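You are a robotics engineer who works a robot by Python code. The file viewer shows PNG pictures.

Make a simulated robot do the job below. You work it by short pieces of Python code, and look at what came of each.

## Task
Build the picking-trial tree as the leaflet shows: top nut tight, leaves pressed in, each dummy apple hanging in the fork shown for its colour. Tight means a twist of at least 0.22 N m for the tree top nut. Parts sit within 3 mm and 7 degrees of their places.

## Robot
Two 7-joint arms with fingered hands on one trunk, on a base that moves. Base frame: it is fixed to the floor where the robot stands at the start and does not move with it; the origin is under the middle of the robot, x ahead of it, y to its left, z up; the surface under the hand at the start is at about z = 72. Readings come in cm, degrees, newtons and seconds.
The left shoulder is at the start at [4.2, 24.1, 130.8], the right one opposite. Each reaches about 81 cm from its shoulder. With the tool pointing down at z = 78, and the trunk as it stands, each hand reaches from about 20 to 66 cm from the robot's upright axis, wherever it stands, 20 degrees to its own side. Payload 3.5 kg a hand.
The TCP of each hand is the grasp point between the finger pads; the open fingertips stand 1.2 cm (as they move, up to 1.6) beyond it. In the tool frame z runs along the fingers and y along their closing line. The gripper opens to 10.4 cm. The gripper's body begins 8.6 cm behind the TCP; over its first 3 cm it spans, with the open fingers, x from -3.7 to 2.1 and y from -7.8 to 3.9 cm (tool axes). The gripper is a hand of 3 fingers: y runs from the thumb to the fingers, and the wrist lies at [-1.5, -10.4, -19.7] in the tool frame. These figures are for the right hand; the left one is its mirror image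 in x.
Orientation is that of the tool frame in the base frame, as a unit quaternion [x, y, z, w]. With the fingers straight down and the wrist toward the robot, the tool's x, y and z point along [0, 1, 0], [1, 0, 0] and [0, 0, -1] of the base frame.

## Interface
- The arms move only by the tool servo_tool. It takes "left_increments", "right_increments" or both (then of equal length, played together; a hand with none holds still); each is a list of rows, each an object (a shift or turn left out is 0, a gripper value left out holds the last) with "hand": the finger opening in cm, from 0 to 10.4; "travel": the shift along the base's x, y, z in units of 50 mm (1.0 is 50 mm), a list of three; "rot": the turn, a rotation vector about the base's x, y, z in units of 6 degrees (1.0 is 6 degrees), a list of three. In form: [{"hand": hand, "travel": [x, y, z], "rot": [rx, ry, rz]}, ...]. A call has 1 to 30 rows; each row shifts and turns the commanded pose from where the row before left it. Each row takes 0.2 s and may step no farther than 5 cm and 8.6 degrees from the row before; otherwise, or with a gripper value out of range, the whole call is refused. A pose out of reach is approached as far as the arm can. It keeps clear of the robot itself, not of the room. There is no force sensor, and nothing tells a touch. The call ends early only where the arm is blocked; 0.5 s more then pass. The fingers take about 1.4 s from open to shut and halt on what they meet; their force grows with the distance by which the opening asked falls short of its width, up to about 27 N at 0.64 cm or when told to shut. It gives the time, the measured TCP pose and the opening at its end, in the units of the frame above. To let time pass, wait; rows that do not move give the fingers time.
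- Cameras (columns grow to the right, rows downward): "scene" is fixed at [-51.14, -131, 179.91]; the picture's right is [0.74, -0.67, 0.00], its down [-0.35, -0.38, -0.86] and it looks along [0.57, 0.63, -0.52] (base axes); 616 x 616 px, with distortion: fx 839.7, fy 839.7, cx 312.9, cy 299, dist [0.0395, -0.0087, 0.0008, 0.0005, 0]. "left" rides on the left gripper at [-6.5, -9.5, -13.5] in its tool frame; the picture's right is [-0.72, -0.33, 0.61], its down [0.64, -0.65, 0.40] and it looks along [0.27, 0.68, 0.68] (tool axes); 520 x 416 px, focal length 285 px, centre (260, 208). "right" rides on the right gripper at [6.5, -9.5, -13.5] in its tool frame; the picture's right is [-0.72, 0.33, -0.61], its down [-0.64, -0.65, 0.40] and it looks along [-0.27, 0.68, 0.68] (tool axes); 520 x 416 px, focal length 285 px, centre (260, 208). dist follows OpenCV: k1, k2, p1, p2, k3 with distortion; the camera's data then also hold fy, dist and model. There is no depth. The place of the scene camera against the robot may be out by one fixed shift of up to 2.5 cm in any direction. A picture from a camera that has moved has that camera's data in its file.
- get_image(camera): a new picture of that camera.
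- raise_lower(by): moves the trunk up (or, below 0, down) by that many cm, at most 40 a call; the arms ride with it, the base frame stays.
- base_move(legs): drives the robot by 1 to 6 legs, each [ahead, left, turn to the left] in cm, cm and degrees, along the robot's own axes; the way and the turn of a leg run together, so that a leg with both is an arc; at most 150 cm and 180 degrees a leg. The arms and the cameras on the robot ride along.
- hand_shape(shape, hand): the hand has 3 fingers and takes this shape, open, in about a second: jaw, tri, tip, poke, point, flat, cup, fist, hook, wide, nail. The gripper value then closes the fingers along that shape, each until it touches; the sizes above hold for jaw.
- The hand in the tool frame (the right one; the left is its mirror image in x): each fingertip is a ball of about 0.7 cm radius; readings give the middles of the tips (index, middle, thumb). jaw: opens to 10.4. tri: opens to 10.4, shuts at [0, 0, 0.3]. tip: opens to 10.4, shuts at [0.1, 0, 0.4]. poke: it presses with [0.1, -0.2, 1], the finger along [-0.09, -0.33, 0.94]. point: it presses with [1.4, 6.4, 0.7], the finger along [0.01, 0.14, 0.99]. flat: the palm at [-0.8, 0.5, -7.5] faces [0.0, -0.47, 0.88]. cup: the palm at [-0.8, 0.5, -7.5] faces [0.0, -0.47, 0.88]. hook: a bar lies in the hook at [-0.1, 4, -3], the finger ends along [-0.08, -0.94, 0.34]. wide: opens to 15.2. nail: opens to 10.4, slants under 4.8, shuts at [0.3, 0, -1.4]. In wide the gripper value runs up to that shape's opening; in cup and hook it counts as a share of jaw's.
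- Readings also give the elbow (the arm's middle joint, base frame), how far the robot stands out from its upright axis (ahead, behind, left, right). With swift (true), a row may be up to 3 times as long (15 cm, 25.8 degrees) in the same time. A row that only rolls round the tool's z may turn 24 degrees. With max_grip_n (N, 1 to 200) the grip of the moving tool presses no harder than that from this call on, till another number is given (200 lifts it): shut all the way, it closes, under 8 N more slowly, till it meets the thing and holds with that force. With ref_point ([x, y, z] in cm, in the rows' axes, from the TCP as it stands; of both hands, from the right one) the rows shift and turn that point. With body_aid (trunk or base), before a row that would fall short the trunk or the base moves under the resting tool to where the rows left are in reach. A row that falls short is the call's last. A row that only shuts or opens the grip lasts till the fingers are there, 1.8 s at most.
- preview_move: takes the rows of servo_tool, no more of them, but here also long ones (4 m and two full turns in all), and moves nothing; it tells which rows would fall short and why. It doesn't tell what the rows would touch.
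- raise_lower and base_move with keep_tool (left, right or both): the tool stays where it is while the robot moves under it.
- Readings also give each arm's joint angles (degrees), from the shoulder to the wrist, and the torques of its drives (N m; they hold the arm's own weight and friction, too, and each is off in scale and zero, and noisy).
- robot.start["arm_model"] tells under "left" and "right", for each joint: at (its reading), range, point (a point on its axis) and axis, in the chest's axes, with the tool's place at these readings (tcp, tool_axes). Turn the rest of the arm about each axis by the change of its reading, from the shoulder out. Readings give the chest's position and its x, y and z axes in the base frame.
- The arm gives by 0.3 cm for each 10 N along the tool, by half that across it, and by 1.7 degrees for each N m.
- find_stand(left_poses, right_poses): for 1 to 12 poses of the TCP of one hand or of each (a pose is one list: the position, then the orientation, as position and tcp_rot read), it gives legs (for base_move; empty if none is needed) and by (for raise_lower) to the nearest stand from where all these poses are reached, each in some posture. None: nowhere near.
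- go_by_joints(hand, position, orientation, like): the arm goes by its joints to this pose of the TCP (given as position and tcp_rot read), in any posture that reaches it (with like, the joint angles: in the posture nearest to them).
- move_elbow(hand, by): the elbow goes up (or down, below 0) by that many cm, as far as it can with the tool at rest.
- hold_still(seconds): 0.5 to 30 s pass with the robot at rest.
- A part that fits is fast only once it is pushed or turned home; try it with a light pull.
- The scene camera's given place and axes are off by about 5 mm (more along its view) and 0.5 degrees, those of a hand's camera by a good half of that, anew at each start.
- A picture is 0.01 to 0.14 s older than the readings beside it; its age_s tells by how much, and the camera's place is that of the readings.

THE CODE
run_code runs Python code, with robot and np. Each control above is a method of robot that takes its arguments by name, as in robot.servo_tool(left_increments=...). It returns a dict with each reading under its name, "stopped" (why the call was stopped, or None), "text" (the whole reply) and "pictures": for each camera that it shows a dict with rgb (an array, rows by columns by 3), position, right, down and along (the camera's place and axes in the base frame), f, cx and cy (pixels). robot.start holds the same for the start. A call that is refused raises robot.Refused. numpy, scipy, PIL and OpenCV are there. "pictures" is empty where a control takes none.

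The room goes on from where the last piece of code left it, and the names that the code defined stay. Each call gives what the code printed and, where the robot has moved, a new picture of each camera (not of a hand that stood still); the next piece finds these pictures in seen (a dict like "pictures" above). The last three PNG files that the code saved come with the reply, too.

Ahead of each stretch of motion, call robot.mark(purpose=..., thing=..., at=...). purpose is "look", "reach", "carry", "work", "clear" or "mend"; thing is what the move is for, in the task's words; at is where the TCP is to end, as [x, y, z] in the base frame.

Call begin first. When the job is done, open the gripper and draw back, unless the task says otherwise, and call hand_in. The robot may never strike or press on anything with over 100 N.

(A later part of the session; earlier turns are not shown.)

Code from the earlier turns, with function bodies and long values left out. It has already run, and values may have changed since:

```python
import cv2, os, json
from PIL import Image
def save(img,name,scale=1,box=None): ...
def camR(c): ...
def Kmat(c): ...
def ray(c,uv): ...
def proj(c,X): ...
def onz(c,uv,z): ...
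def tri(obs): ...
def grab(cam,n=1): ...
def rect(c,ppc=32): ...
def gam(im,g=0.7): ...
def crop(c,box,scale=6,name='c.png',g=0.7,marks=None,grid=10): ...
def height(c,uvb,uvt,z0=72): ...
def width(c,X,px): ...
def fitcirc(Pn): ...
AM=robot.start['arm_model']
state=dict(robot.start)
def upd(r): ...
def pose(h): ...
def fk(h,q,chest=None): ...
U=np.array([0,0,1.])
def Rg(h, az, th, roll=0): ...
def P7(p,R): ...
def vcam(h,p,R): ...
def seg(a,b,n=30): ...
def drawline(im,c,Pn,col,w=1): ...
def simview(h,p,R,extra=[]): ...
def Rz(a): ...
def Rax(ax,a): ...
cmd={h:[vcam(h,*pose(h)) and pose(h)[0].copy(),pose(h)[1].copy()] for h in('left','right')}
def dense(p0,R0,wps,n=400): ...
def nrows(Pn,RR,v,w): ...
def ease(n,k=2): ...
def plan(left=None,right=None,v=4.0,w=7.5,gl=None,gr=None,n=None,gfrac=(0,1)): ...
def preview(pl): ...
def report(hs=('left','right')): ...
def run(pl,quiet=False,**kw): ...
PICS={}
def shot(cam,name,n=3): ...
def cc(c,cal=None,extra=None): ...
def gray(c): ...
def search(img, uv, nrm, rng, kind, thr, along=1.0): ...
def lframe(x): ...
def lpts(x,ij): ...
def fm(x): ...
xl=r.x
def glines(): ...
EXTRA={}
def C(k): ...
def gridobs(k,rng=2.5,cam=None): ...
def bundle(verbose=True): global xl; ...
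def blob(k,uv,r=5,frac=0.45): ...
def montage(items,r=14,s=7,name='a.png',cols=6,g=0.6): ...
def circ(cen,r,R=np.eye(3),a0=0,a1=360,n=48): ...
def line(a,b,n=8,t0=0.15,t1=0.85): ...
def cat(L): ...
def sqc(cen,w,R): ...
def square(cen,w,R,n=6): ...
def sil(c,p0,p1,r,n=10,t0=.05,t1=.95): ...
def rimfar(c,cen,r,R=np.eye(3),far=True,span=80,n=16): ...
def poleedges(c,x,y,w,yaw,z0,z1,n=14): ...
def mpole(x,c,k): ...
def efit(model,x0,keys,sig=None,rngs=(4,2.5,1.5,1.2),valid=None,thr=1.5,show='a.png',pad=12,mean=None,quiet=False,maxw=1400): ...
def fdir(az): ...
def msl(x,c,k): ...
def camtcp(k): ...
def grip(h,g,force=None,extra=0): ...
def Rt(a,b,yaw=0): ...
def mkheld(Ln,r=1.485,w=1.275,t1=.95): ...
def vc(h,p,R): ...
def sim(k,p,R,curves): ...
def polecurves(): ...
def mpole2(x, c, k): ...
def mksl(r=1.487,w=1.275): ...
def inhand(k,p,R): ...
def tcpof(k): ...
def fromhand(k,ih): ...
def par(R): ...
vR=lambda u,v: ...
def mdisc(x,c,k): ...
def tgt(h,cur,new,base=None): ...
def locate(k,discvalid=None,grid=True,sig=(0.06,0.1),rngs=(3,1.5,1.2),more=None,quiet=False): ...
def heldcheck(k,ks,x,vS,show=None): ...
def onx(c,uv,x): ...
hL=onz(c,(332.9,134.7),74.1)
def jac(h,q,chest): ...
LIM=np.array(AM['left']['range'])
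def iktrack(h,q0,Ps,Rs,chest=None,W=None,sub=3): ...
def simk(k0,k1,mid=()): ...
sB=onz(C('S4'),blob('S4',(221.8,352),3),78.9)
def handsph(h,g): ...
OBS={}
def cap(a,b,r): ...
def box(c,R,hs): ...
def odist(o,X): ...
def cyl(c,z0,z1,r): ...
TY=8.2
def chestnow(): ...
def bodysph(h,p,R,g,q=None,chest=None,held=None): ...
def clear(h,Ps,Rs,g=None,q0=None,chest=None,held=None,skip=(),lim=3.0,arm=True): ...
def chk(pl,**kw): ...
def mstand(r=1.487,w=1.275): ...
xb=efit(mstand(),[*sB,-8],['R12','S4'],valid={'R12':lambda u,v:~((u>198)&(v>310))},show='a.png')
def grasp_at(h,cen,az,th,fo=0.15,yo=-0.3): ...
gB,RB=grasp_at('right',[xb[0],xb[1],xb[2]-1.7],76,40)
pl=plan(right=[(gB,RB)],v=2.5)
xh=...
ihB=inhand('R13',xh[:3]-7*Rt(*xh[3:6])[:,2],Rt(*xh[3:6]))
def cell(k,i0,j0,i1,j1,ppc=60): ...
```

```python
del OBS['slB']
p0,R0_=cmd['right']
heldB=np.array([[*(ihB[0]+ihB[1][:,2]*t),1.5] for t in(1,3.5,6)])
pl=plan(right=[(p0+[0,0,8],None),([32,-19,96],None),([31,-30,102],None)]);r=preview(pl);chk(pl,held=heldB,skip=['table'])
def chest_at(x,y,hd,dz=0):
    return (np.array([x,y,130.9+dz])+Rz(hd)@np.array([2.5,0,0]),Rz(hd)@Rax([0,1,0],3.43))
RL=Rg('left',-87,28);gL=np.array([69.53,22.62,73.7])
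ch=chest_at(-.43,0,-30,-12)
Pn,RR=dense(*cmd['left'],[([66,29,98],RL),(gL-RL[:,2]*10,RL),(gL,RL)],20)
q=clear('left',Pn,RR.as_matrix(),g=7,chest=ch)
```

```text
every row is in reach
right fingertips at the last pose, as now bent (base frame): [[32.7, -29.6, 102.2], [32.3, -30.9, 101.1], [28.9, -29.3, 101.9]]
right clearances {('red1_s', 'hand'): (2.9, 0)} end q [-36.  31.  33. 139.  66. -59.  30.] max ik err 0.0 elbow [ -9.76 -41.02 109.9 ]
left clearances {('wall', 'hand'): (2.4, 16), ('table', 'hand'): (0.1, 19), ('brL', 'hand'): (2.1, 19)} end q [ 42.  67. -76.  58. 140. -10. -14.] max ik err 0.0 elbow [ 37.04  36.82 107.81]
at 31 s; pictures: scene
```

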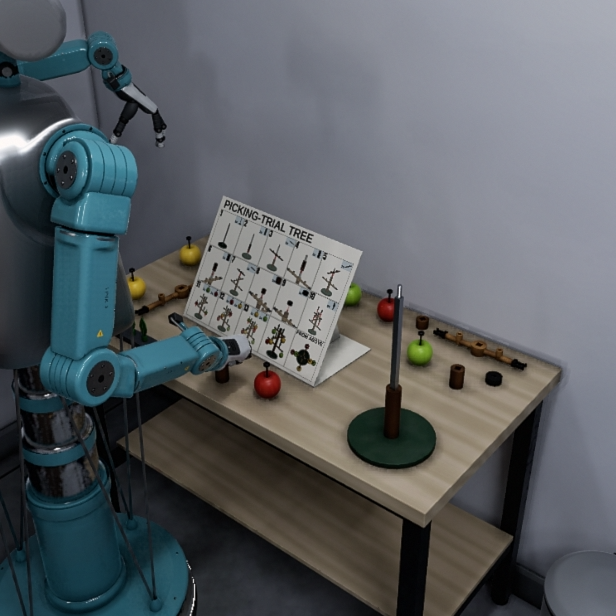

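```python
robot.mark(purpose='carry',thing='second trunk sleeve',at=[33,-32,101])
r=run(plan(right=[(p0+[0,0,8],None),([33,-20,95],None),([33,-32,101],None)]))
def ride(hs,ch0,ch1):
    D=ch1[1]@ch0[1].T
    for h in hs: cmd[h]=[ch1[0]+D@(cmd[h][0]-ch0[0]),D@cmd[h][1]]
def rebase(h): cmd[h]=list(pose(h))
def basepose(): return np.array(state['robot x, y, heading'],float)
def drive(legs,keep=None):
    b0=basepose();kw=dict(keep_tool=keep) if keep else {}
    r=upd(robot.base_move(legs=legs,**kw));b1=basepose();print('base',b0,'->',b1,'stopped',r['stopped'],'chest',state['chest position'],'t',state['t'])
    ride([h for h in('left','right') if keep not in(h,'both')],(np.r_[b0[:2],0],Rz(b0[2])),(np.r_[b1[:2],0],Rz(b1[2])))
    report();return r
robot.mark(purpose='reach',thing='long branch',at=[69.5,22.6,73.7])
r=drive([[0,0,-30]],keep='left')
L14=shot('left','L14');R14=shot('right','R14');S14=shot('scene','S14')
locate('L14',sig=(1,1),rngs=(5,3,1.5))
```

```text
right read [ 33.08 -32.12 101.1 ] read-cmd [ 0.08 -0.12  0.1 ] rot err [-0.01 -0.05 -0.11] gap 2.07 q [-39.9, 43.9, 31.0, 131.9, 69.2, -46.0, 32.7] elbow [-8.6, -46.1, 113.87]
base [-0.43  0.07  0.  ] -> [ -0.35   0.1  -30.4 ] stopped None chest [1.92, -0.95, 130.91] t 38.4
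left read [ 47.65  38.06 108.1 ] read-cmd [0.02 0.06 0.1 ] rot err [ 0.04 -0.08 -0.23] gap 10.37 q [58.5, 125.9, -76.7, 117.9, 94.7, -45.7, 15.4] elbow [17.77, 47.58, 140.05]
right read [ 12.62 -44.42 101.18] read-cmd [0.36 0.06 0.18] rot err [ 0.09 -0.1   0.38] gap 2.04 q [-39.9, 43.9, 30.9, 132.0, 69.1, -46.1, 32.8] elbow [-30.23, -35.57, 113.87]
locate L14 [-0.1   0.06  0.19 -0.21 -0.29 -0.17] [65] med 0.07
at 38 s; pictures: scene, right
```

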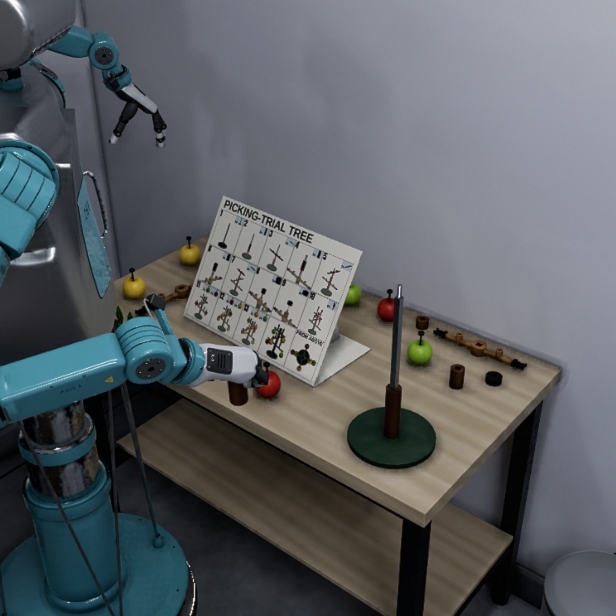

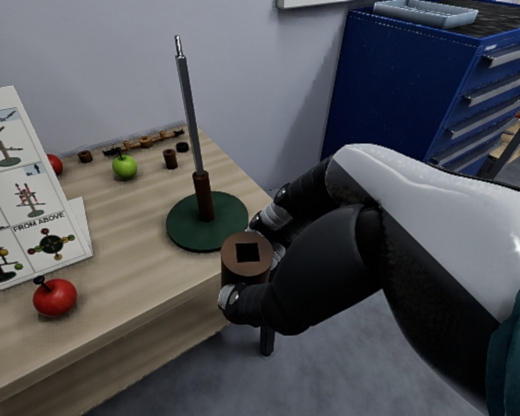

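```python
EXTRA['L14']=np.zeros(6);locate('L14');locate('R14',lambda u,v:(u<215)&(v>200)&(v<238)|((u>222)&(v<215)),sig=(.5,.5),rngs=(4,2,1.2))
for nm,u,r_ in(('hubL',(332.9,134.7),4),('hubM',(438,213.6),8),('yel2',(463,295),8)):
    print(nm,onz(C('L1'),blob('L1',u,r_),74.1),onz(C('L14'),blob('L14',u,r_),74.1))
rebase('right')
ch=chestnow()
pre1=gL-RL[:,2]*10
pl=plan(left=[(pre1+[-1,1,12],RL)],gl=6.0);preview(pl)
q=clear('left',pl['left']['P'],pl['left']['R'],g=7)
ch2=(ch[0]-[0,0,12],ch[1])
Pn,RR=dense(pre1+[-1,1,0],RL,[(gL,RL)],10);q=clear('left',Pn,RR.as_matrix(),g=6,chest=ch2,q0=q)
```

```text
locate L14 [-0.01  0.04 -0.01 -0.02 -0.09 -0.03] [65] med 0.09
locate R14 [ 0.24 -0.32 -0.09  0.2  -0.04  0.26] [63, 50] med 0.05
hubL [69.54 22.63 74.1 ] [69.53 22.69 74.1 ]
hubM [46.81 24.03 74.1 ] [46.78 24.07 74.1 ]
yel2 [37.53 31.14 74.1 ] [37.47 31.2  74.1 ]
every row is in reach
left fingertips at the last pose, as now bent (base frame): [[74.1, 27.9, 94.6], [74.2, 29.4, 93.7], [62.4, 27.9, 94.4]]
left clearances {} end q [ 58.  84. -91.  73. 140. -13.  -9.] max ik err 0.0 elbow [ 34.69  42.19 127.26]
left clearances {('brL', 'hand'): (1.6, 9), ('table', 'hand'): (0.1, 9)} end q [ 45.  67. -81.  59. 148.  -8. -20.] max ik err 0.0 elbow [ 37.54  37.06 108.35]
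at 38 s; pictures: scene
```

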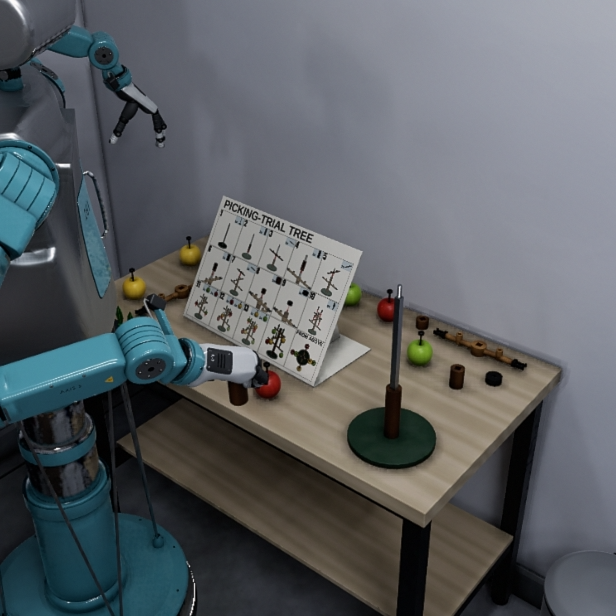

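```python
r=run(pl)
L15=shot('left','L15')
def lift(by,keep=None):
    kw=dict(keep_tool=keep) if keep else {}
    z0=state['chest position'][2];r=upd(robot.raise_lower(by=by,**kw))
    print('trunk',r['stopped'],state['chest position'],np.degrees(np.arcsin(-state['chest axes'][0][2])),state['trunk travel left (down, up)'],'t',state['t'])
    for h in('left','right'):
        if keep not in(h,'both'): cmd[h][0]=cmd[h][0]+[0,0,by]
    report();return r
r=lift(-12)
L16=shot('left','L16');S16=shot('scene','S16');R16=shot('right','R16')
crop(L16,(180,130,520,416),3.5,'a.png',g=.6,marks=[proj(C('L16'),hL)],grid=20)
```

```text
left read [68.27 28.38 94.57] read-cmd [-0.01  0.07  0.04] rot err [ 0.34 -0.05 -0.56] gap 5.99 q [56.2, 84.0, -89.2, 73.0, 140.3, -13.4, -9.6] elbow [34.58, 42.43, 127.12]
trunk None [4.41, -2.5, 118.93] 8.105716058669348 [-28.3, 47.1] t 42.8
left read [68.29 28.24 82.71] read-cmd [ 0.01 -0.07  0.18] rot err [ 0.27 -0.29 -0.5 ] gap 5.99 q [17.3, 88.6, -47.3, 78.8, 144.2, -11.4, -14.1] elbow [35.13, 42.21, 116.26]
right read [ 12.55 -44.38  89.21] read-cmd [-0.07  0.04  0.03] rot err [-0.3   0.15 -0.08] gap 2.1 q [-40.8, 38.5, 36.0, 135.4, 71.9, -47.5, 27.7] elbow [-29.39, -33.8, 102.1]
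at 43 s; pictures: scene, right, left, a.png
```

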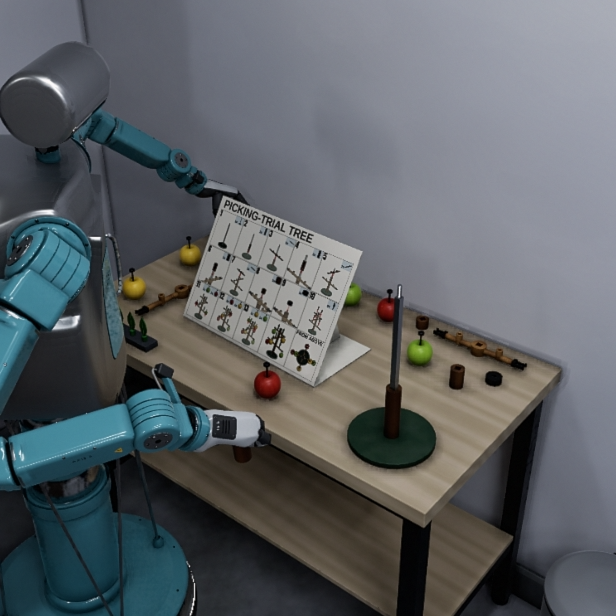

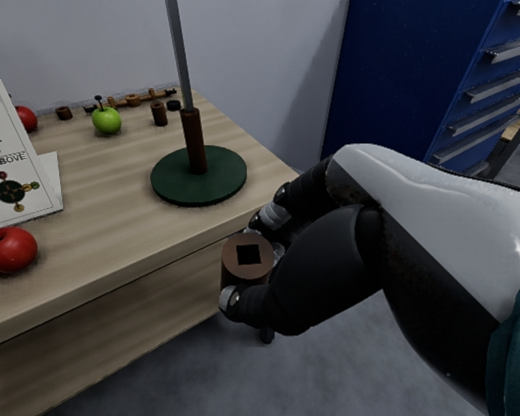

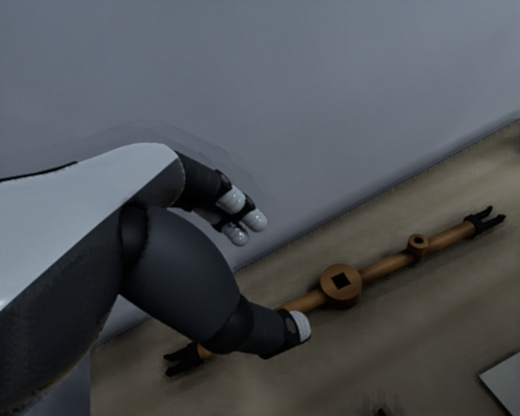

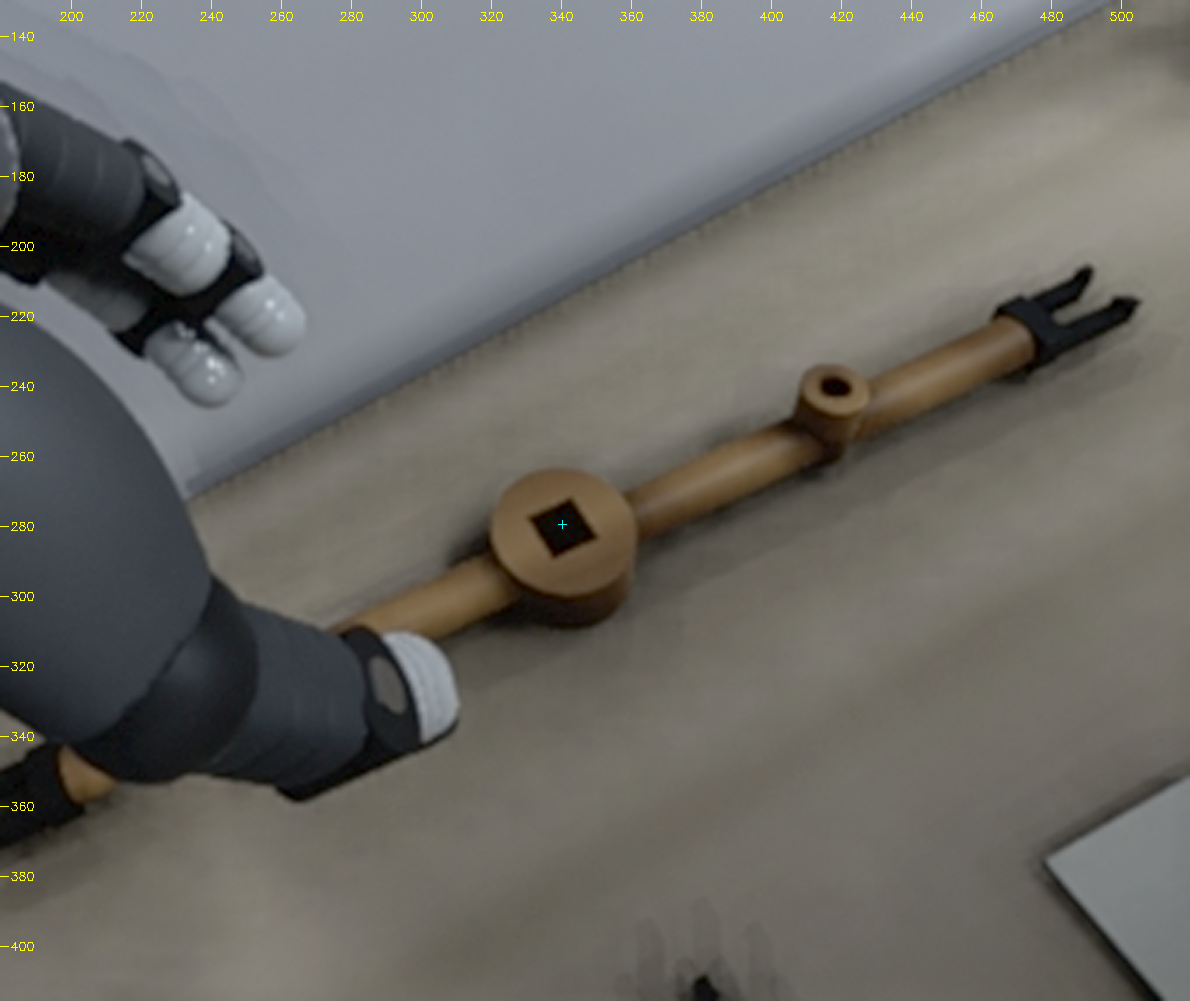

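```python
def mbr_free(x,c,k):
    # top centre, yaw, hub r, hub h, socket dist, socket top rel, socket r, bore
    R=Rz(x[3]);t=np.array(x[:3]);L=[circ(t,x[4],R,n=40),square(t,x[9],R),rimfar(c,t-U*x[5],x[4],R,far=False,span=45,n=10)]
    for s in(1,-1): L.append(circ(t+R[:,0]*s*x[6]+U*x[7],x[8],R,n=16))
    return cat(L)
nothand=lambda u,v:~((u<315)&(v>300))
xL=efit(mbr_free,[*hL,-87,1.75,2.2,7.5,0.7,.75,1.28],['L16','L15','L1'],valid={'L16':nothand},rngs=(2.5,1.5,1.2),show='a.png',maxw=1500)
crop(L16,(455,195,515,245),14,'b.png',g=.5);crop(L16,(155,330,225,390),12,'c.png',g=.5)
```

```text
fit [69.433, 22.684, 74.164, -87.216, 1.697, 2.123, 7.324, 0.862, 0.707, 1.216] sd [0.023, 0.012, 0.05, 0.11, 0.006, 0.033, 0.021, 0.031, 0.009, 0.012] {'L16': (82, 0.15), 'L15': (51, 0.5), 'L1': (92, 0.32)}
at 43 s; pictures: a.png, b.png, c.png
```

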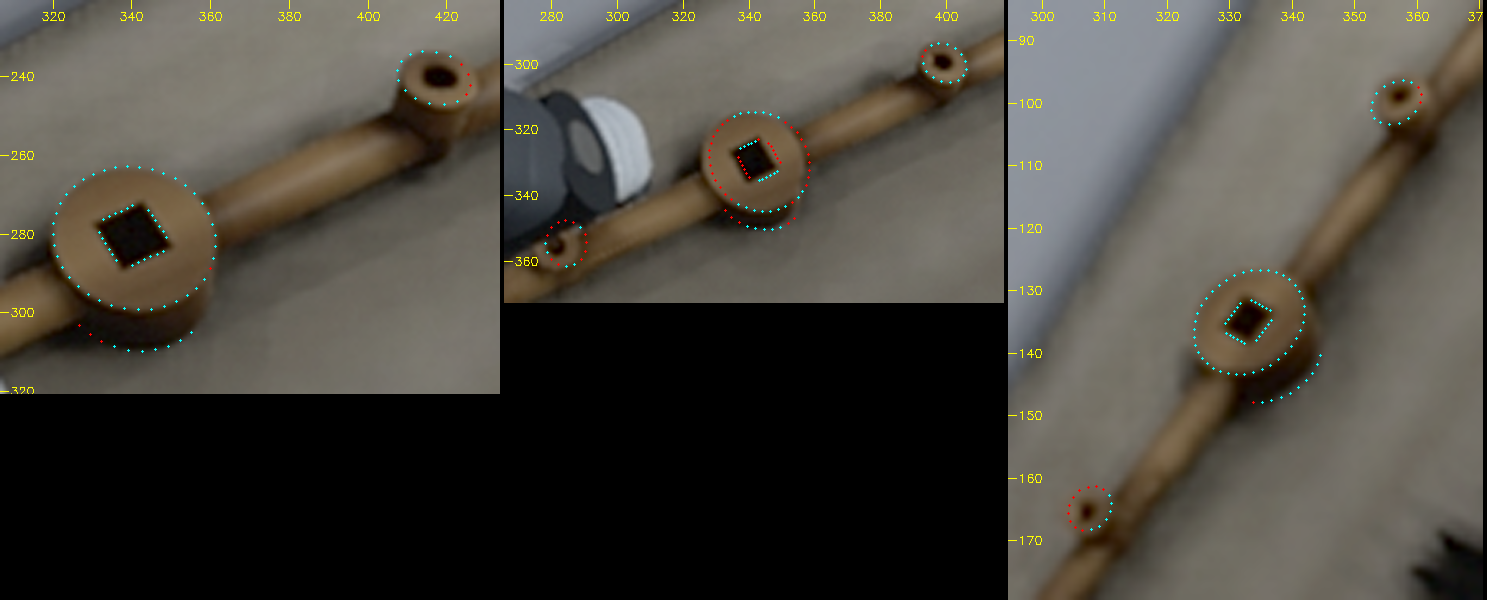

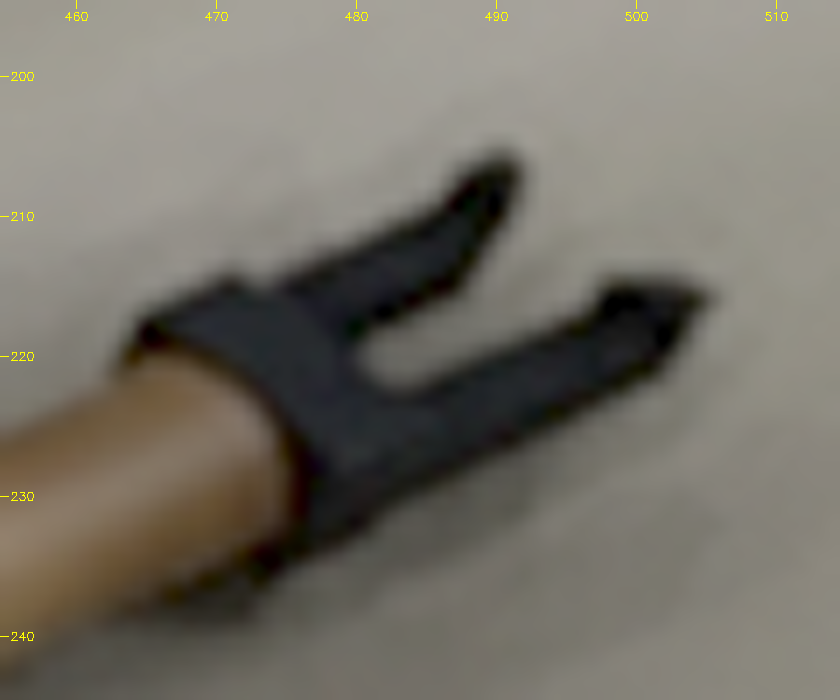

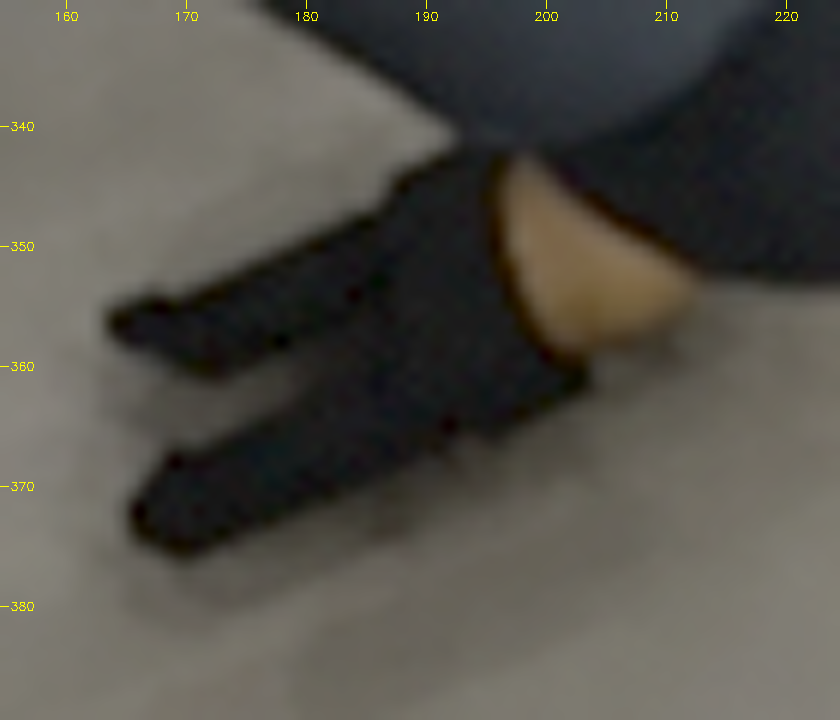

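```python
gL,RL=grasp_at('left',[69.48,22.65,73.55],-87.2,28,fo=0.05,yo=-0.5)
pl=plan(left=[(gL-RL[:,2]*3,RL),(gL,RL)],v=2.0);preview(pl);chk(pl);r=run(pl)
L17=shot('left','L17')
def mkbr(sd,rh=1.72,hh=2.15,w=1.26,st=.83,sr=.72,rod=0.62,Lr=12.5):
    def m(x,c,k):
        R=Rt(x[3],x[4],x[5]);t=np.array(x[:3]);z=R[:,2];L=[]
        if c['position'][2]>t[2]+1: L+=[circ(t,rh,R,n=40),square(t,w,R)]
        L+=[rimfar(c,t-z*hh,rh,R,far=False,span=45,n=10)]
        for s in(1,-1):
            L.append(circ(t+R[:,0]*s*sd+z*st,sr,R,n=14))
            a=t-z*hh/2
            L.append(sil(c,a+R[:,0]*s*2.6,a+R[:,0]*s*(sd-1.6),rod,n=5,t0=0,t1=1));L.append(sil(c,a+R[:,0]*s*(sd+1.6),a+R[:,0]*s*Lr,rod,n=6,t0=0,t1=1))
        return cat(L)
    return m
x=efit(mkbr(7.45),[69.48,22.65,74.12,0,0,-87.2],['L17'],valid={'L17':lambda u,v:(u>268)&(v<300)|((u>250)&(v<270)&(v>245))},sig=[1,1,.03,.1,.1,2],show='a.png',pad=40)
print(inhand('L17',x[:3],np.eye(3))[0],tcpof('L17')[0])
```

```text
every row is in reach
left fingertips at the last pose, as now bent (base frame): [[73.7, 22.2, 73.6], [73.7, 23.7, 72.8], [66.2, 22.4, 73.4]]
left clearances {('wall', 'hand'): (2.4, 5), ('brL', 'hand'): (1.2, 8), ('table', 'hand'): (-0.0, 8)} end q [ 30.  69. -56.  65. 121. -10.  -1.] max ik err 0.0 elbow [ 37.31  37.8  107.17]
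left read [70.14 22.7  73.66] read-cmd [ 0.16 -0.02  0.11] rot err [ 0.27 -0.29 -0.3 ] gap 6.02 q [29.3, 69.1, -54.4, 64.9, 117.9, -10.7, 1.1] elbow [37.14, 37.7, 107.21]
fit [69.651, 22.736, 74.18, -0.08, -0.0, -87.398] sd [0.014, 0.006, 0.021, 0.095, 0.095, 0.078] {'L17': (70, 0.19)}
[-0.18 -0.35 -0.45] [70.01 22.71 73.7 ]
at 45 s; pictures: scene, left, a.png
```

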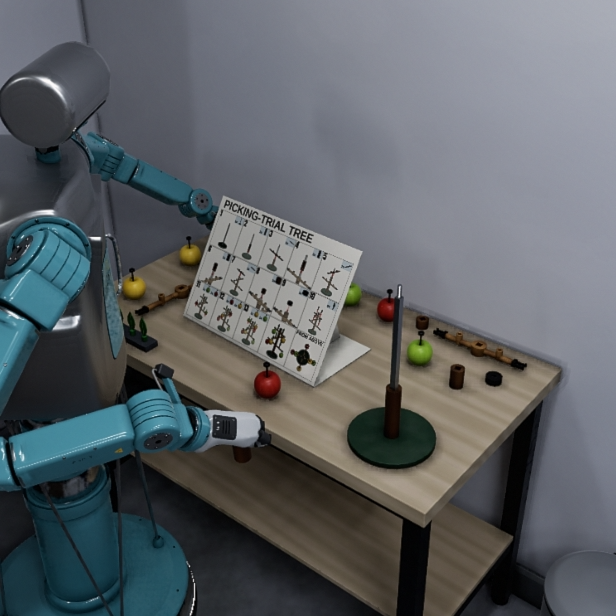

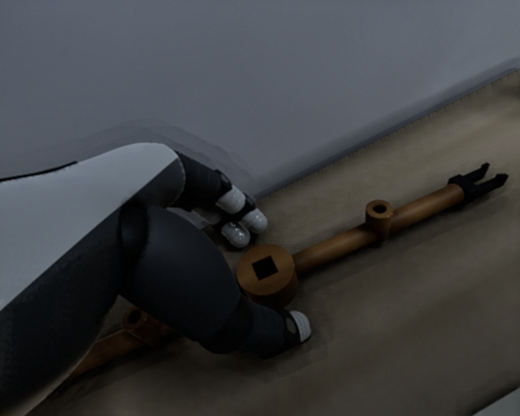

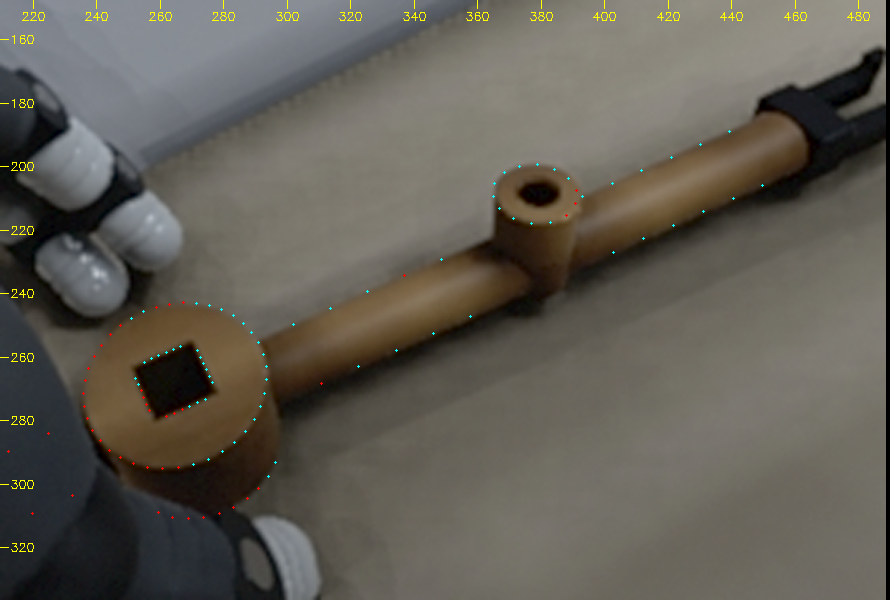

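```python
r=grip('left',0,15)
L18=shot('left','L18')
x18=efit(mkbr(7.45),x,['L18'],valid={'L18':lambda u,v:(u>262)&(v<288)|((u>250)&(v<280)&(v>255))},sig=[1,1,.1,3,3,3],show='a.png',pad=40,rngs=(5,3,1.5,1.2))
```

```text
left gap 2.67 tips [[-0.63, 1.85, 0.37], [1.1, 1.9, 0.41], [0.0, -2.59, 0.29]] stopped None t 46.8
fit [69.57, 22.815, 74.137, -1.167, -0.696, -87.518] sd [0.029, 0.005, 0.047, 0.441, 0.351, 0.268] {'L18': (71, 0.17)}
at 47 s; pictures: scene, left, a.png
```

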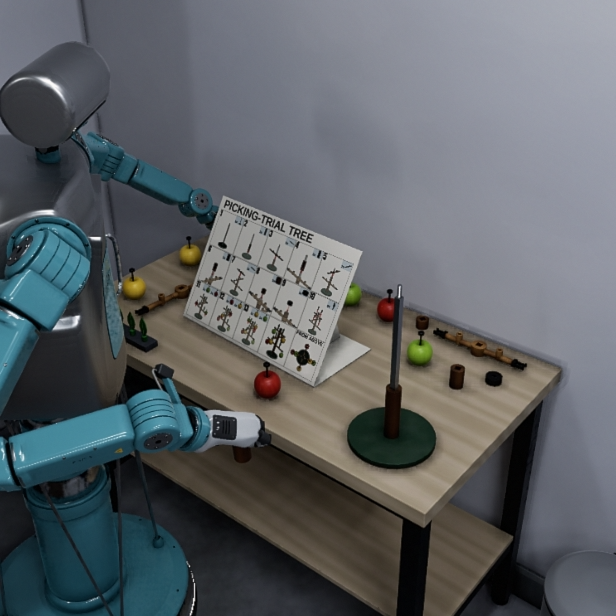

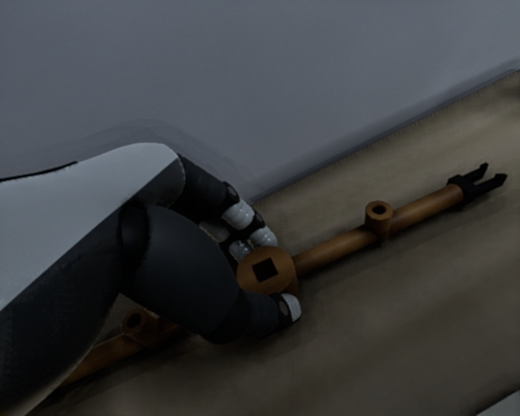

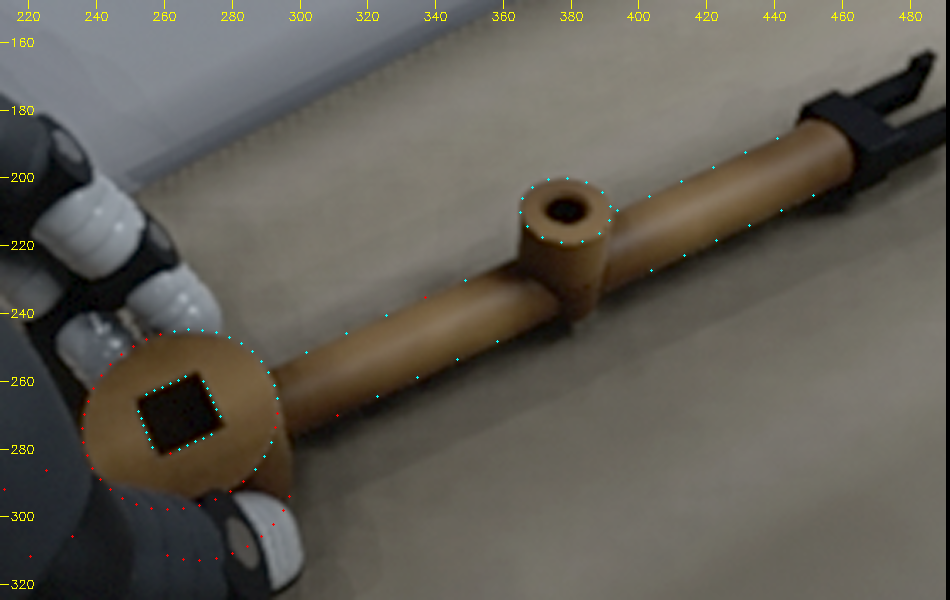

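```python
del OBS['brL']
ihL=inhand('L18',x18[:3],Rt(*x18[3:6]))
def heldbr(ih,half): return np.array([[*(ih[0]+ih[1][:,0]*t-ih[1][:,2]*1.0),1.1] for t in np.linspace(-half,half,17)])
hbL=heldbr(ihL,16)
p0,R0_=cmd['left']
pl=plan(left=[(p0+[0,0,6],None),([68.5,23,101],None),([60,13,108],None),([50,-3,110],None)]);preview(pl)
q=clear('left',pl['left']['P'],pl['left']['R'],held=hbL,skip=['table'])
sh=np.array([3.4,-20,0]);ch=chestnow();ch2=(ch[0]+sh,ch[1])
Pn,RR=dense(pl['left']['P'][-1]+sh,R0_,[([45,-48.6,108.5],None)],10);q=clear('left',Pn,RR.as_matrix(),q0=q,chest=ch2,held=hbL)
Pn,RR=dense([45,-48.6,108.5],R0_,[([45,-48.6,86],None)],10);q=clear('left',Pn,RR.as_matrix(),q0=q,chest=ch2,held=hbL)
print(pose('right')[0]+sh)
```

```text
every row is in reach
left fingertips at the last pose, as now bent (base frame): [[51.9, -3.6, 110.0], [51.9, -2.1, 109.2], [47.4, -3.3, 109.8]]
left clearances {} end q [  73.   60.  -40.  142.   59. -102.  106.] max ik err 0.0 elbow [ 44.63  31.07 113.42]
left clearances {('pole', 'held'): (0.1, 9), ('pole', 'hand'): (0.6, 9)} end q [  88.    7.  -68.  109.   38. -113.  121.] max ik err 0.2 elbow [ 48.05 -16.76 114.53]
left clearances {('pole', 'hand'): (-1.4, 1), ('pole', 'held'): (-1.8, 9), ('trunk', 'hand'): (0.1, 9), ('trunk', 'held'): (0.1, 9)} end q [ 68.  11. -89. 102.  15. -91. 131.] max ik err 0.0 elbow [ 45.68 -13.08 103.58]
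[ 15.87 -64.47  89.02]
at 47 s; pictures: scene
```

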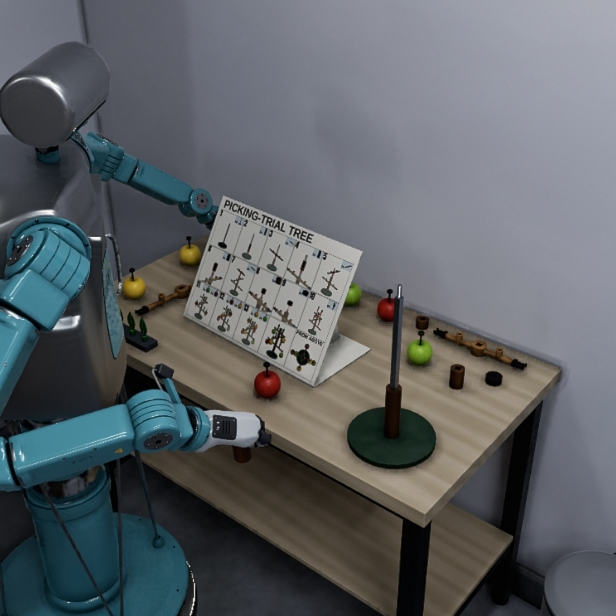

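```python
def rotm(a,t):
    a=np.array(a,float)/np.linalg.norm(a);K=np.array([[0,-a[2],a[1]],[a[2],0,-a[0]],[-a[1],a[0],0]]);t=np.atleast_1d(t)
    return np.eye(3)+np.sin(t)[:,None,None]*K+(1-np.cos(t))[:,None,None]*(K@K)
def ang(a,u,v):
    u=u-(u@a)[...,None]*a;v=v-(v@a)[...,None]*a;return np.arctan2(np.cross(u,v)@a,(u*v).sum(-1))
def dav(Rm,a1,a2,a3):
    v=Rm@a3;c12=a1@a2;al=((c12*(a2@a3))-(v@a1))/(c12**2-1);be=(c12*(v@a1)-(a2@a3))/(c12**2-1);n=np.cross(a1,a2)
    g=np.sqrt(np.maximum(1-al**2-be**2-2*al*be*c12,0)/(n@n));out=[]
    for s in(1,-1):
        c=al[:,None]*a1+be[:,None]*a2+s*g[:,None]*n;t2=ang(a2,np.broadcast_to(a3,c.shape),c);t1=ang(a1,c,v)
        R3=np.transpose(rotm(a1,t1)@rotm(a2,t2),(0,2,1))@Rm;t3=ang(a3,np.broadcast_to(a2,c.shape),R3@a2);out.append(np.c_[t1,t2,t3])
    return out
PHI=np.radians(np.arange(0,360,5.))
def ikall(h,p,R,chest):
    m=AM[h];ax=np.array(m['axis']);ax/=np.linalg.norm(ax,axis=1)[:,None];pt=np.array(m['point']);at=np.array(m['at']);cp,cR=chest
    T0=np.array(m['tool_axes']).T;pc=cR.T@(np.array(p)-cp);D=cR.T@R@T0.T;W=pc+D@(pt[5]-np.array(m['tcp']));S=pt[1]
    t4=np.radians(np.linspace(2,144,143)-at[3]);w=pt[3]+rotm(ax[3],t4)@(pt[5]-pt[3])-S;d=np.linalg.norm(w,axis=1);i0=d.argmax();dd=np.linalg.norm(W-S)
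    if dd>d[i0] or dd<d[-1]: return None
    t=np.interp(-dd,-d[i0:],t4[i0:]);R4=rotm(ax[3],t)[0];w=pt[3]+R4@(pt[5]-pt[3])-S;u=(W-S)/dd;w/=np.linalg.norm(w)
    k=np.cross(w,u);R0_=rotm(k,np.arctan2(np.linalg.norm(k),w@u))[0];Rs=rotm(u,PHI)@R0_;Rw=np.transpose(Rs@R4,(0,2,1))@D
    def pick(sols,sl):
        Q=[(np.degrees(s)+at[sl]-LIM[sl].mean(1)+180)%360-180+LIM[sl].mean(1) for s in sols];mg=[np.minimum(q-LIM[sl,0],LIM[sl,1]-q).min(1) for q in Q];b=mg[1]>mg[0];return np.where(b[:,None],Q[1],Q[0])
    q=np.c_[pick(dav(Rs,*ax[:3]),slice(0,3)),np.full(len(PHI),np.degrees(t)+at[3]),pick(dav(Rw,*ax[4:]),slice(4,7))]
    E=(S+Rs@(pt[3]-S))@cR.T+cp
    return q,np.minimum(q-LIM[:,0],LIM[:,1]-q).min(1),E,cR@S+cp,cR@W+cp
def chest_at(x,y,hd,dz=0):
    pit=np.interp(-dz,TRUNK[0],TRUNK[1]);fw=np.interp(-dz,TRUNK[0],TRUNK[2])
    return (np.array([x,y,130.9+dz])+Rz(hd)@np.array([fw,0,0]),Rz(hd)@Rax([0,1,0],pit))
TRUNK=[[-20,0,12,40],[0,3.44,8.1,19],[0,2.55,5.4,12.3]]
def armclear(E,S,W,base,skip=()):
    t=np.linspace(0,1,6)[None,:,None];X=np.concatenate([S+t[:,2:]*(E[:,None]-S),E[:,None]+t*(W-E[:,None])],1);r=np.r_[[5.5]*3,6.2,6.2,[4.6]*5];Xf=X.reshape(-1,3)
    d=np.min([odist(o,Xf) for k,o in OBS.items() if k not in skip],0).reshape(len(E),-1)-r
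    db=(odist(cyl(base[:2],base[3]+97,base[3]+135,17.6),Xf).reshape(len(E),-1)-r)[:,1:]+3
    return np.minimum(d.min(1),db.min(1))
def score(h,p,R,base,skip=(),full=False):
    o=ikall(h,p,R,chest_at(*base))
    if o is None: return (-99,None,None) if full else -99
    q,mg,E,S,W=o;s=np.minimum(np.minimum(mg,30),armclear(E,S,W,base,skip)*4)-0.3*np.maximum(E[:,2]-S[2],0);i=s.argmax()
    return (round(s[i],1),q[i].round(0),E[i].round(0)) if full else s[i]
def edge(x,y): return -((np.array([x,y,0])-[26.95,-13.4,0])@fdir(TY))
def beststand(jobs,ys,hds,dzs,ds=(22,27,32),top=6):
    res=[]
    for y in ys:
        for d in ds:
            x=26.95-(y+13.4)*np.tan(np.radians(TY))-d/np.cos(np.radians(TY))
            for hd in hds:
                for dz in dzs:
                    s=[]
                    for j in jobs:
                        s.append(score(*j[:3],(x,y,hd,dz),*j[3:]))
                        if s[-1]<0: break
                    res.append((round(min(s),1),round(float(np.mean(s)),1),round(x,1),y,hd,dz,np.round(s)))
    res.sort(key=lambda r:-(r[0]+.2*r[1]))
    for r in res[:top]: print(*r)
    return res
print(score('left',*cmd['left'],(-.35,.1,-30.4,-12),full=True),state['left_joint angles'])
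JL=[('left',[45,-48.6,108.5],Rg('left',-86,28)),('left',[45,-48.6,86],Rg('left',-86,28))]
JB=[('right',[45,-48.6,113],Rg('right',67,40)),('right',[45,-48.6,91.6],Rg('right',67,40))]
res=beststand(JL+JB,range(-50,-9,10),range(-40,21,10),(0,-12))
for az in(4,-176):
    print('mid place',az);res=beststand([('left',[44.5,-48.6,108.5],Rg('left',az,28)),('left',[44.5,-48.6,95],Rg('left',az,28))],range(-80,-9,10),range(-60,21,20),(0,-12),top=4)
```

```text
(np.float64(24.3), array([  9.,  53.,  -5.,  64.,  80., -31.,   9.]), array([ 33.,  36., 100.])) [29.3, 69.1, -54.4, 64.9, 117.9, -10.7, 1.1]
30.0 30.0 -3.0 -30 -20 0 [30. 30. 30. 30.]
30.0 30.0 0.6 -20 -30 0 [30. 30. 30. 30.]
30.0 30.0 -4.4 -20 -30 0 [30. 30. 30. 30.]
28.9 29.7 0.6 -20 -40 0 [29. 30. 30. 30.]
28.1 29.5 -4.4 -20 -40 0 [30. 30. 30. 28.]
27.9 29.5 -4.4 -20 -30 -12 [28. 30. 30. 30.]
mid place 4
19.3 20.2 2.8 -70 20 0 [19. 21.]
18.8 20.3 4.2 -80 20 0 [19. 22.]
19.0 19.2 2.8 -70 20 -12 [19. 19.]
17.5 18.8 7.8 -70 20 0 [20. 17.]
mid place -176
30.0 30.0 14.3 -80 0 0 [30. 30.]
30.0 30.0 9.3 -80 0 0 [30. 30.]
30.0 30.0 12.9 -70 0 0 [30. 30.]
30.0 30.0 12.9 -70 20 0 [30. 30.]
at 47 s; pictures: none, as the robot has not moved
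```

```python
robot.mark(purpose='carry',thing='long branch',at=[45,-48.6,85.9])
r=lift(12)
L19=shot('left','L19')
p,R=fromhand('L19',ihL);print(p,par(R))
vLb=lambda u,v:(u>262)&(v<288)|((u>250)&(v<280)&(v>255))
x19=efit(mkbr(7.45),[*p,*par(R)],['L19'],valid={'L19':vLb},sig=[1,1,.1,3,3,3],show='a.png',pad=40,rngs=(5,3,1.5,1.2))
p0,R0_=cmd['left']
pl=plan(left=[([68.5,23,101],None),([62,15,107],None),([54,5,110],None)]);preview(pl)
q=clear('left',pl['left']['P'],pl['left']['R'],held=hbL,skip=['table'])
b0=basepose();st2=np.array([-1.5,-25,-25]);ch2=chest_at(*st2,0)
pe=np.r_[st2[:2],0]+Rz(st2[2]-b0[2])@(pl['left']['P'][-1]-np.r_[b0[:2],0]);Re=Rz(st2[2]-b0[2])@R0_;print(pe)
Pn,RR=dense(pe,Re,[([45,-48.6,108.5],R0_)],10);q=clear('left',Pn,RR.as_matrix(),q0=q,chest=ch2,held=hbL)
Pn,RR=dense([45,-48.6,108.5],R0_,[([45,-48.6,86],None)],10);q=clear('left',Pn,RR.as_matrix(),q0=q,chest=ch2,held=hbL)
print(np.r_[st2[:2],0]+Rz(st2[2]-b0[2])@(pose('right')[0]-np.r_[b0[:2],0]))
```

```text
trunk None [1.94, -1.16, 130.81] 3.4455527039280445 [-40.3, 35.1] t 48.8
left read [69.97 22.8  85.6 ] read-cmd [-0.01  0.08  0.05] rot err [ 0.09 -0.12 -0.26] gap 2.45 q [16.7, 53.6, -18.9, 56.5, 86.7, -27.9, 5.6] elbow [33.5, 35.69, 113.29]
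right read [ 12.62 -44.27 100.92] read-cmd [ 0.    0.15 -0.26] rot err [-0.12  0.11 -0.16] gap 2.11 q [-36.9, 40.1, 31.1, 131.9, 68.8, -50.3, 30.5] elbow [-29.5, -34.41, 112.7]
[69.65 22.88 85.9 ] [np.float64(-1.5416446620192836), np.float64(-0.7894445394053544), np.float64(-87.57707157462491)]
fit [69.791, 22.944, 85.943, -1.653, 0.034, -85.98] sd [0.032, 0.006, 0.05, 0.442, 0.392, 0.283] {'L19': (71, 0.17)}
every row is in reach
left fingertips at the last pose, as now bent (base frame): [[55.7, 4.4, 110.0], [55.9, 5.9, 109.2], [51.6, 4.8, 109.8]]
left clearances {} end q [ 17.  75. -16. 134.  44. -69.  93.] max ik err 0.0 elbow [ 34.22  41.37 122.98]
[ 52.15 -15.01 110.  ]
left clearances {('pole', 'held'): (0.1, 9), ('pole', 'hand'): (0.6, 9)} end q [ 54.   9. -56. 105.  11. -98.  97.] max ik err 0.0 elbow [ 35.76 -13.45 112.89]
left clearances {('pole', 'hand'): (-1.4, 1), ('pole', 'held'): (-1.8, 9), ('trunk', 'hand'): (0.1, 9), ('trunk', 'held'): (0.1, 9)} end q [ 38.   9. -67.  79.  -6. -64. 108.] max ik err 0.0 elbow [ 30.06 -11.11 106.63]
[ 15.59 -67.95 100.92]
at 49 s; pictures: scene, right, left, a.png
```

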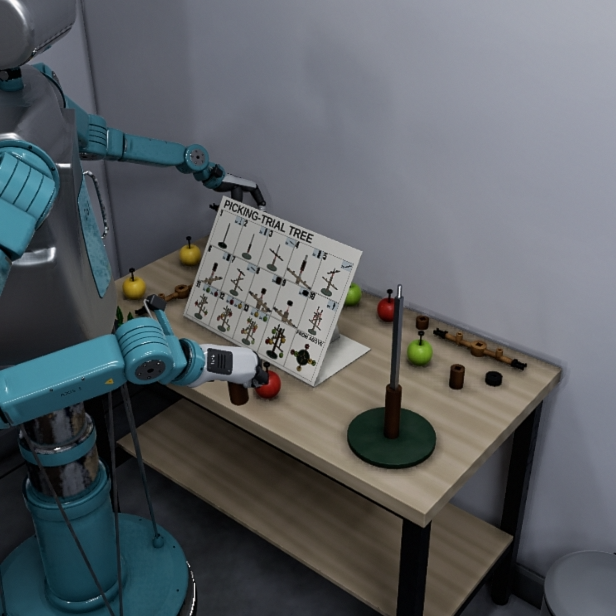

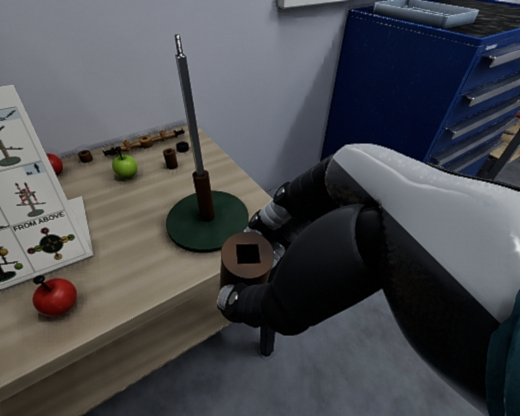

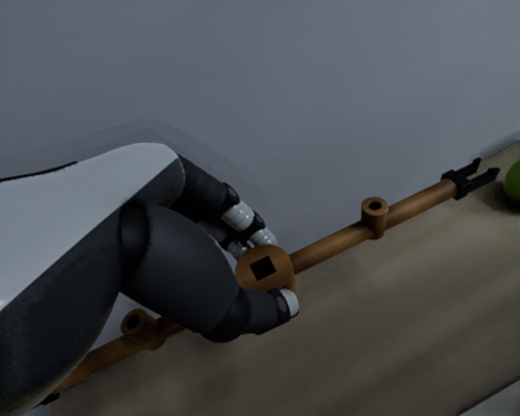

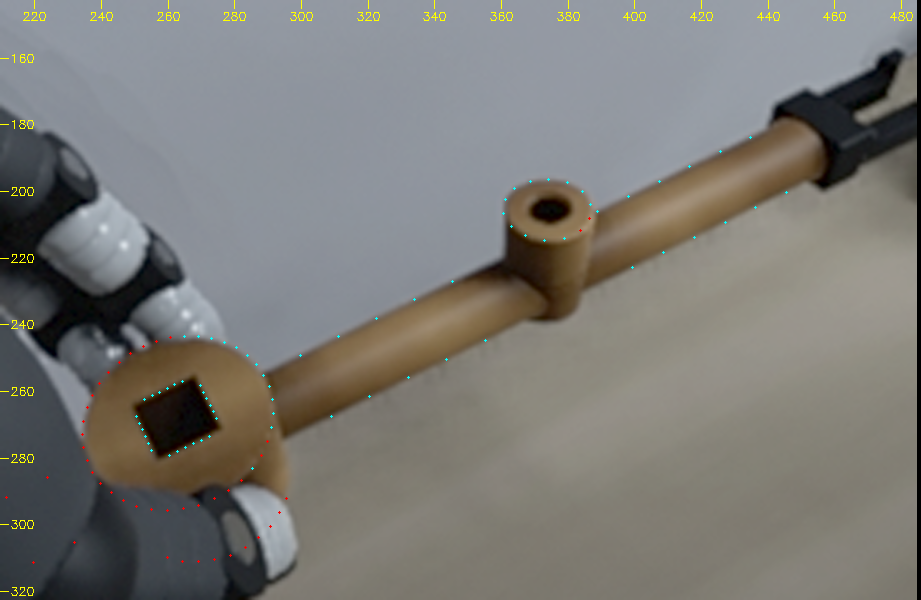

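```python
r=run(pl)
def leg_to(x,y,hd):
    b=basepose();dt=hd-b[2];d=Rz(b[2]+dt/2).T@np.array([x-b[0],y-b[1],0]);k=1 if abs(dt)<1e-3 else np.radians(dt/2)/np.sin(np.radians(dt/2))
    return [[float(d[0]*k),float(d[1]*k),float(dt)]]
lg=leg_to(-2,-30,-22);print(lg)
r=drive(lg)
L20=shot('left','L20');R20=shot('right','R20');S20=shot('scene','S20')
```

```text
left read [ 53.93   4.93 110.09] read-cmd [-0.07 -0.07  0.09] rot err [ 0.01 -0.32 -0.05] gap 2.4 q [16.6, 74.3, -15.9, 134.2, 42.7, -69.0, 93.3] elbow [34.36, 41.44, 122.91]
[[11.819432206011733, -27.76081680490359, 8.399999999999999]]
base [ -0.35   0.1  -30.4 ] -> [ -1.51 -30.39 -21.8 ] stopped None chest [0.47, -30.9, 131.08] t 54.5
left read [ 51.28 -17.52 110.07] read-cmd [-0.22 -0.1   0.07] rot err [ 0.07 -0.28 -0.46] gap 2.4 q [16.5, 74.4, -15.9, 134.2, 42.8, -68.8, 93.3] elbow [26.21, 15.68, 123.28]
right read [ 17.25 -72.26 101.03] read-cmd [-0.72  0.21 -0.15] rot err [-0.31  0.06 -0.46] gap 2.02 q [-36.8, 40.1, 30.8, 131.7, 68.8, -50.1, 30.2] elbow [-25.75, -68.52, 112.48]
at 54 s; pictures: scene, right, left
```

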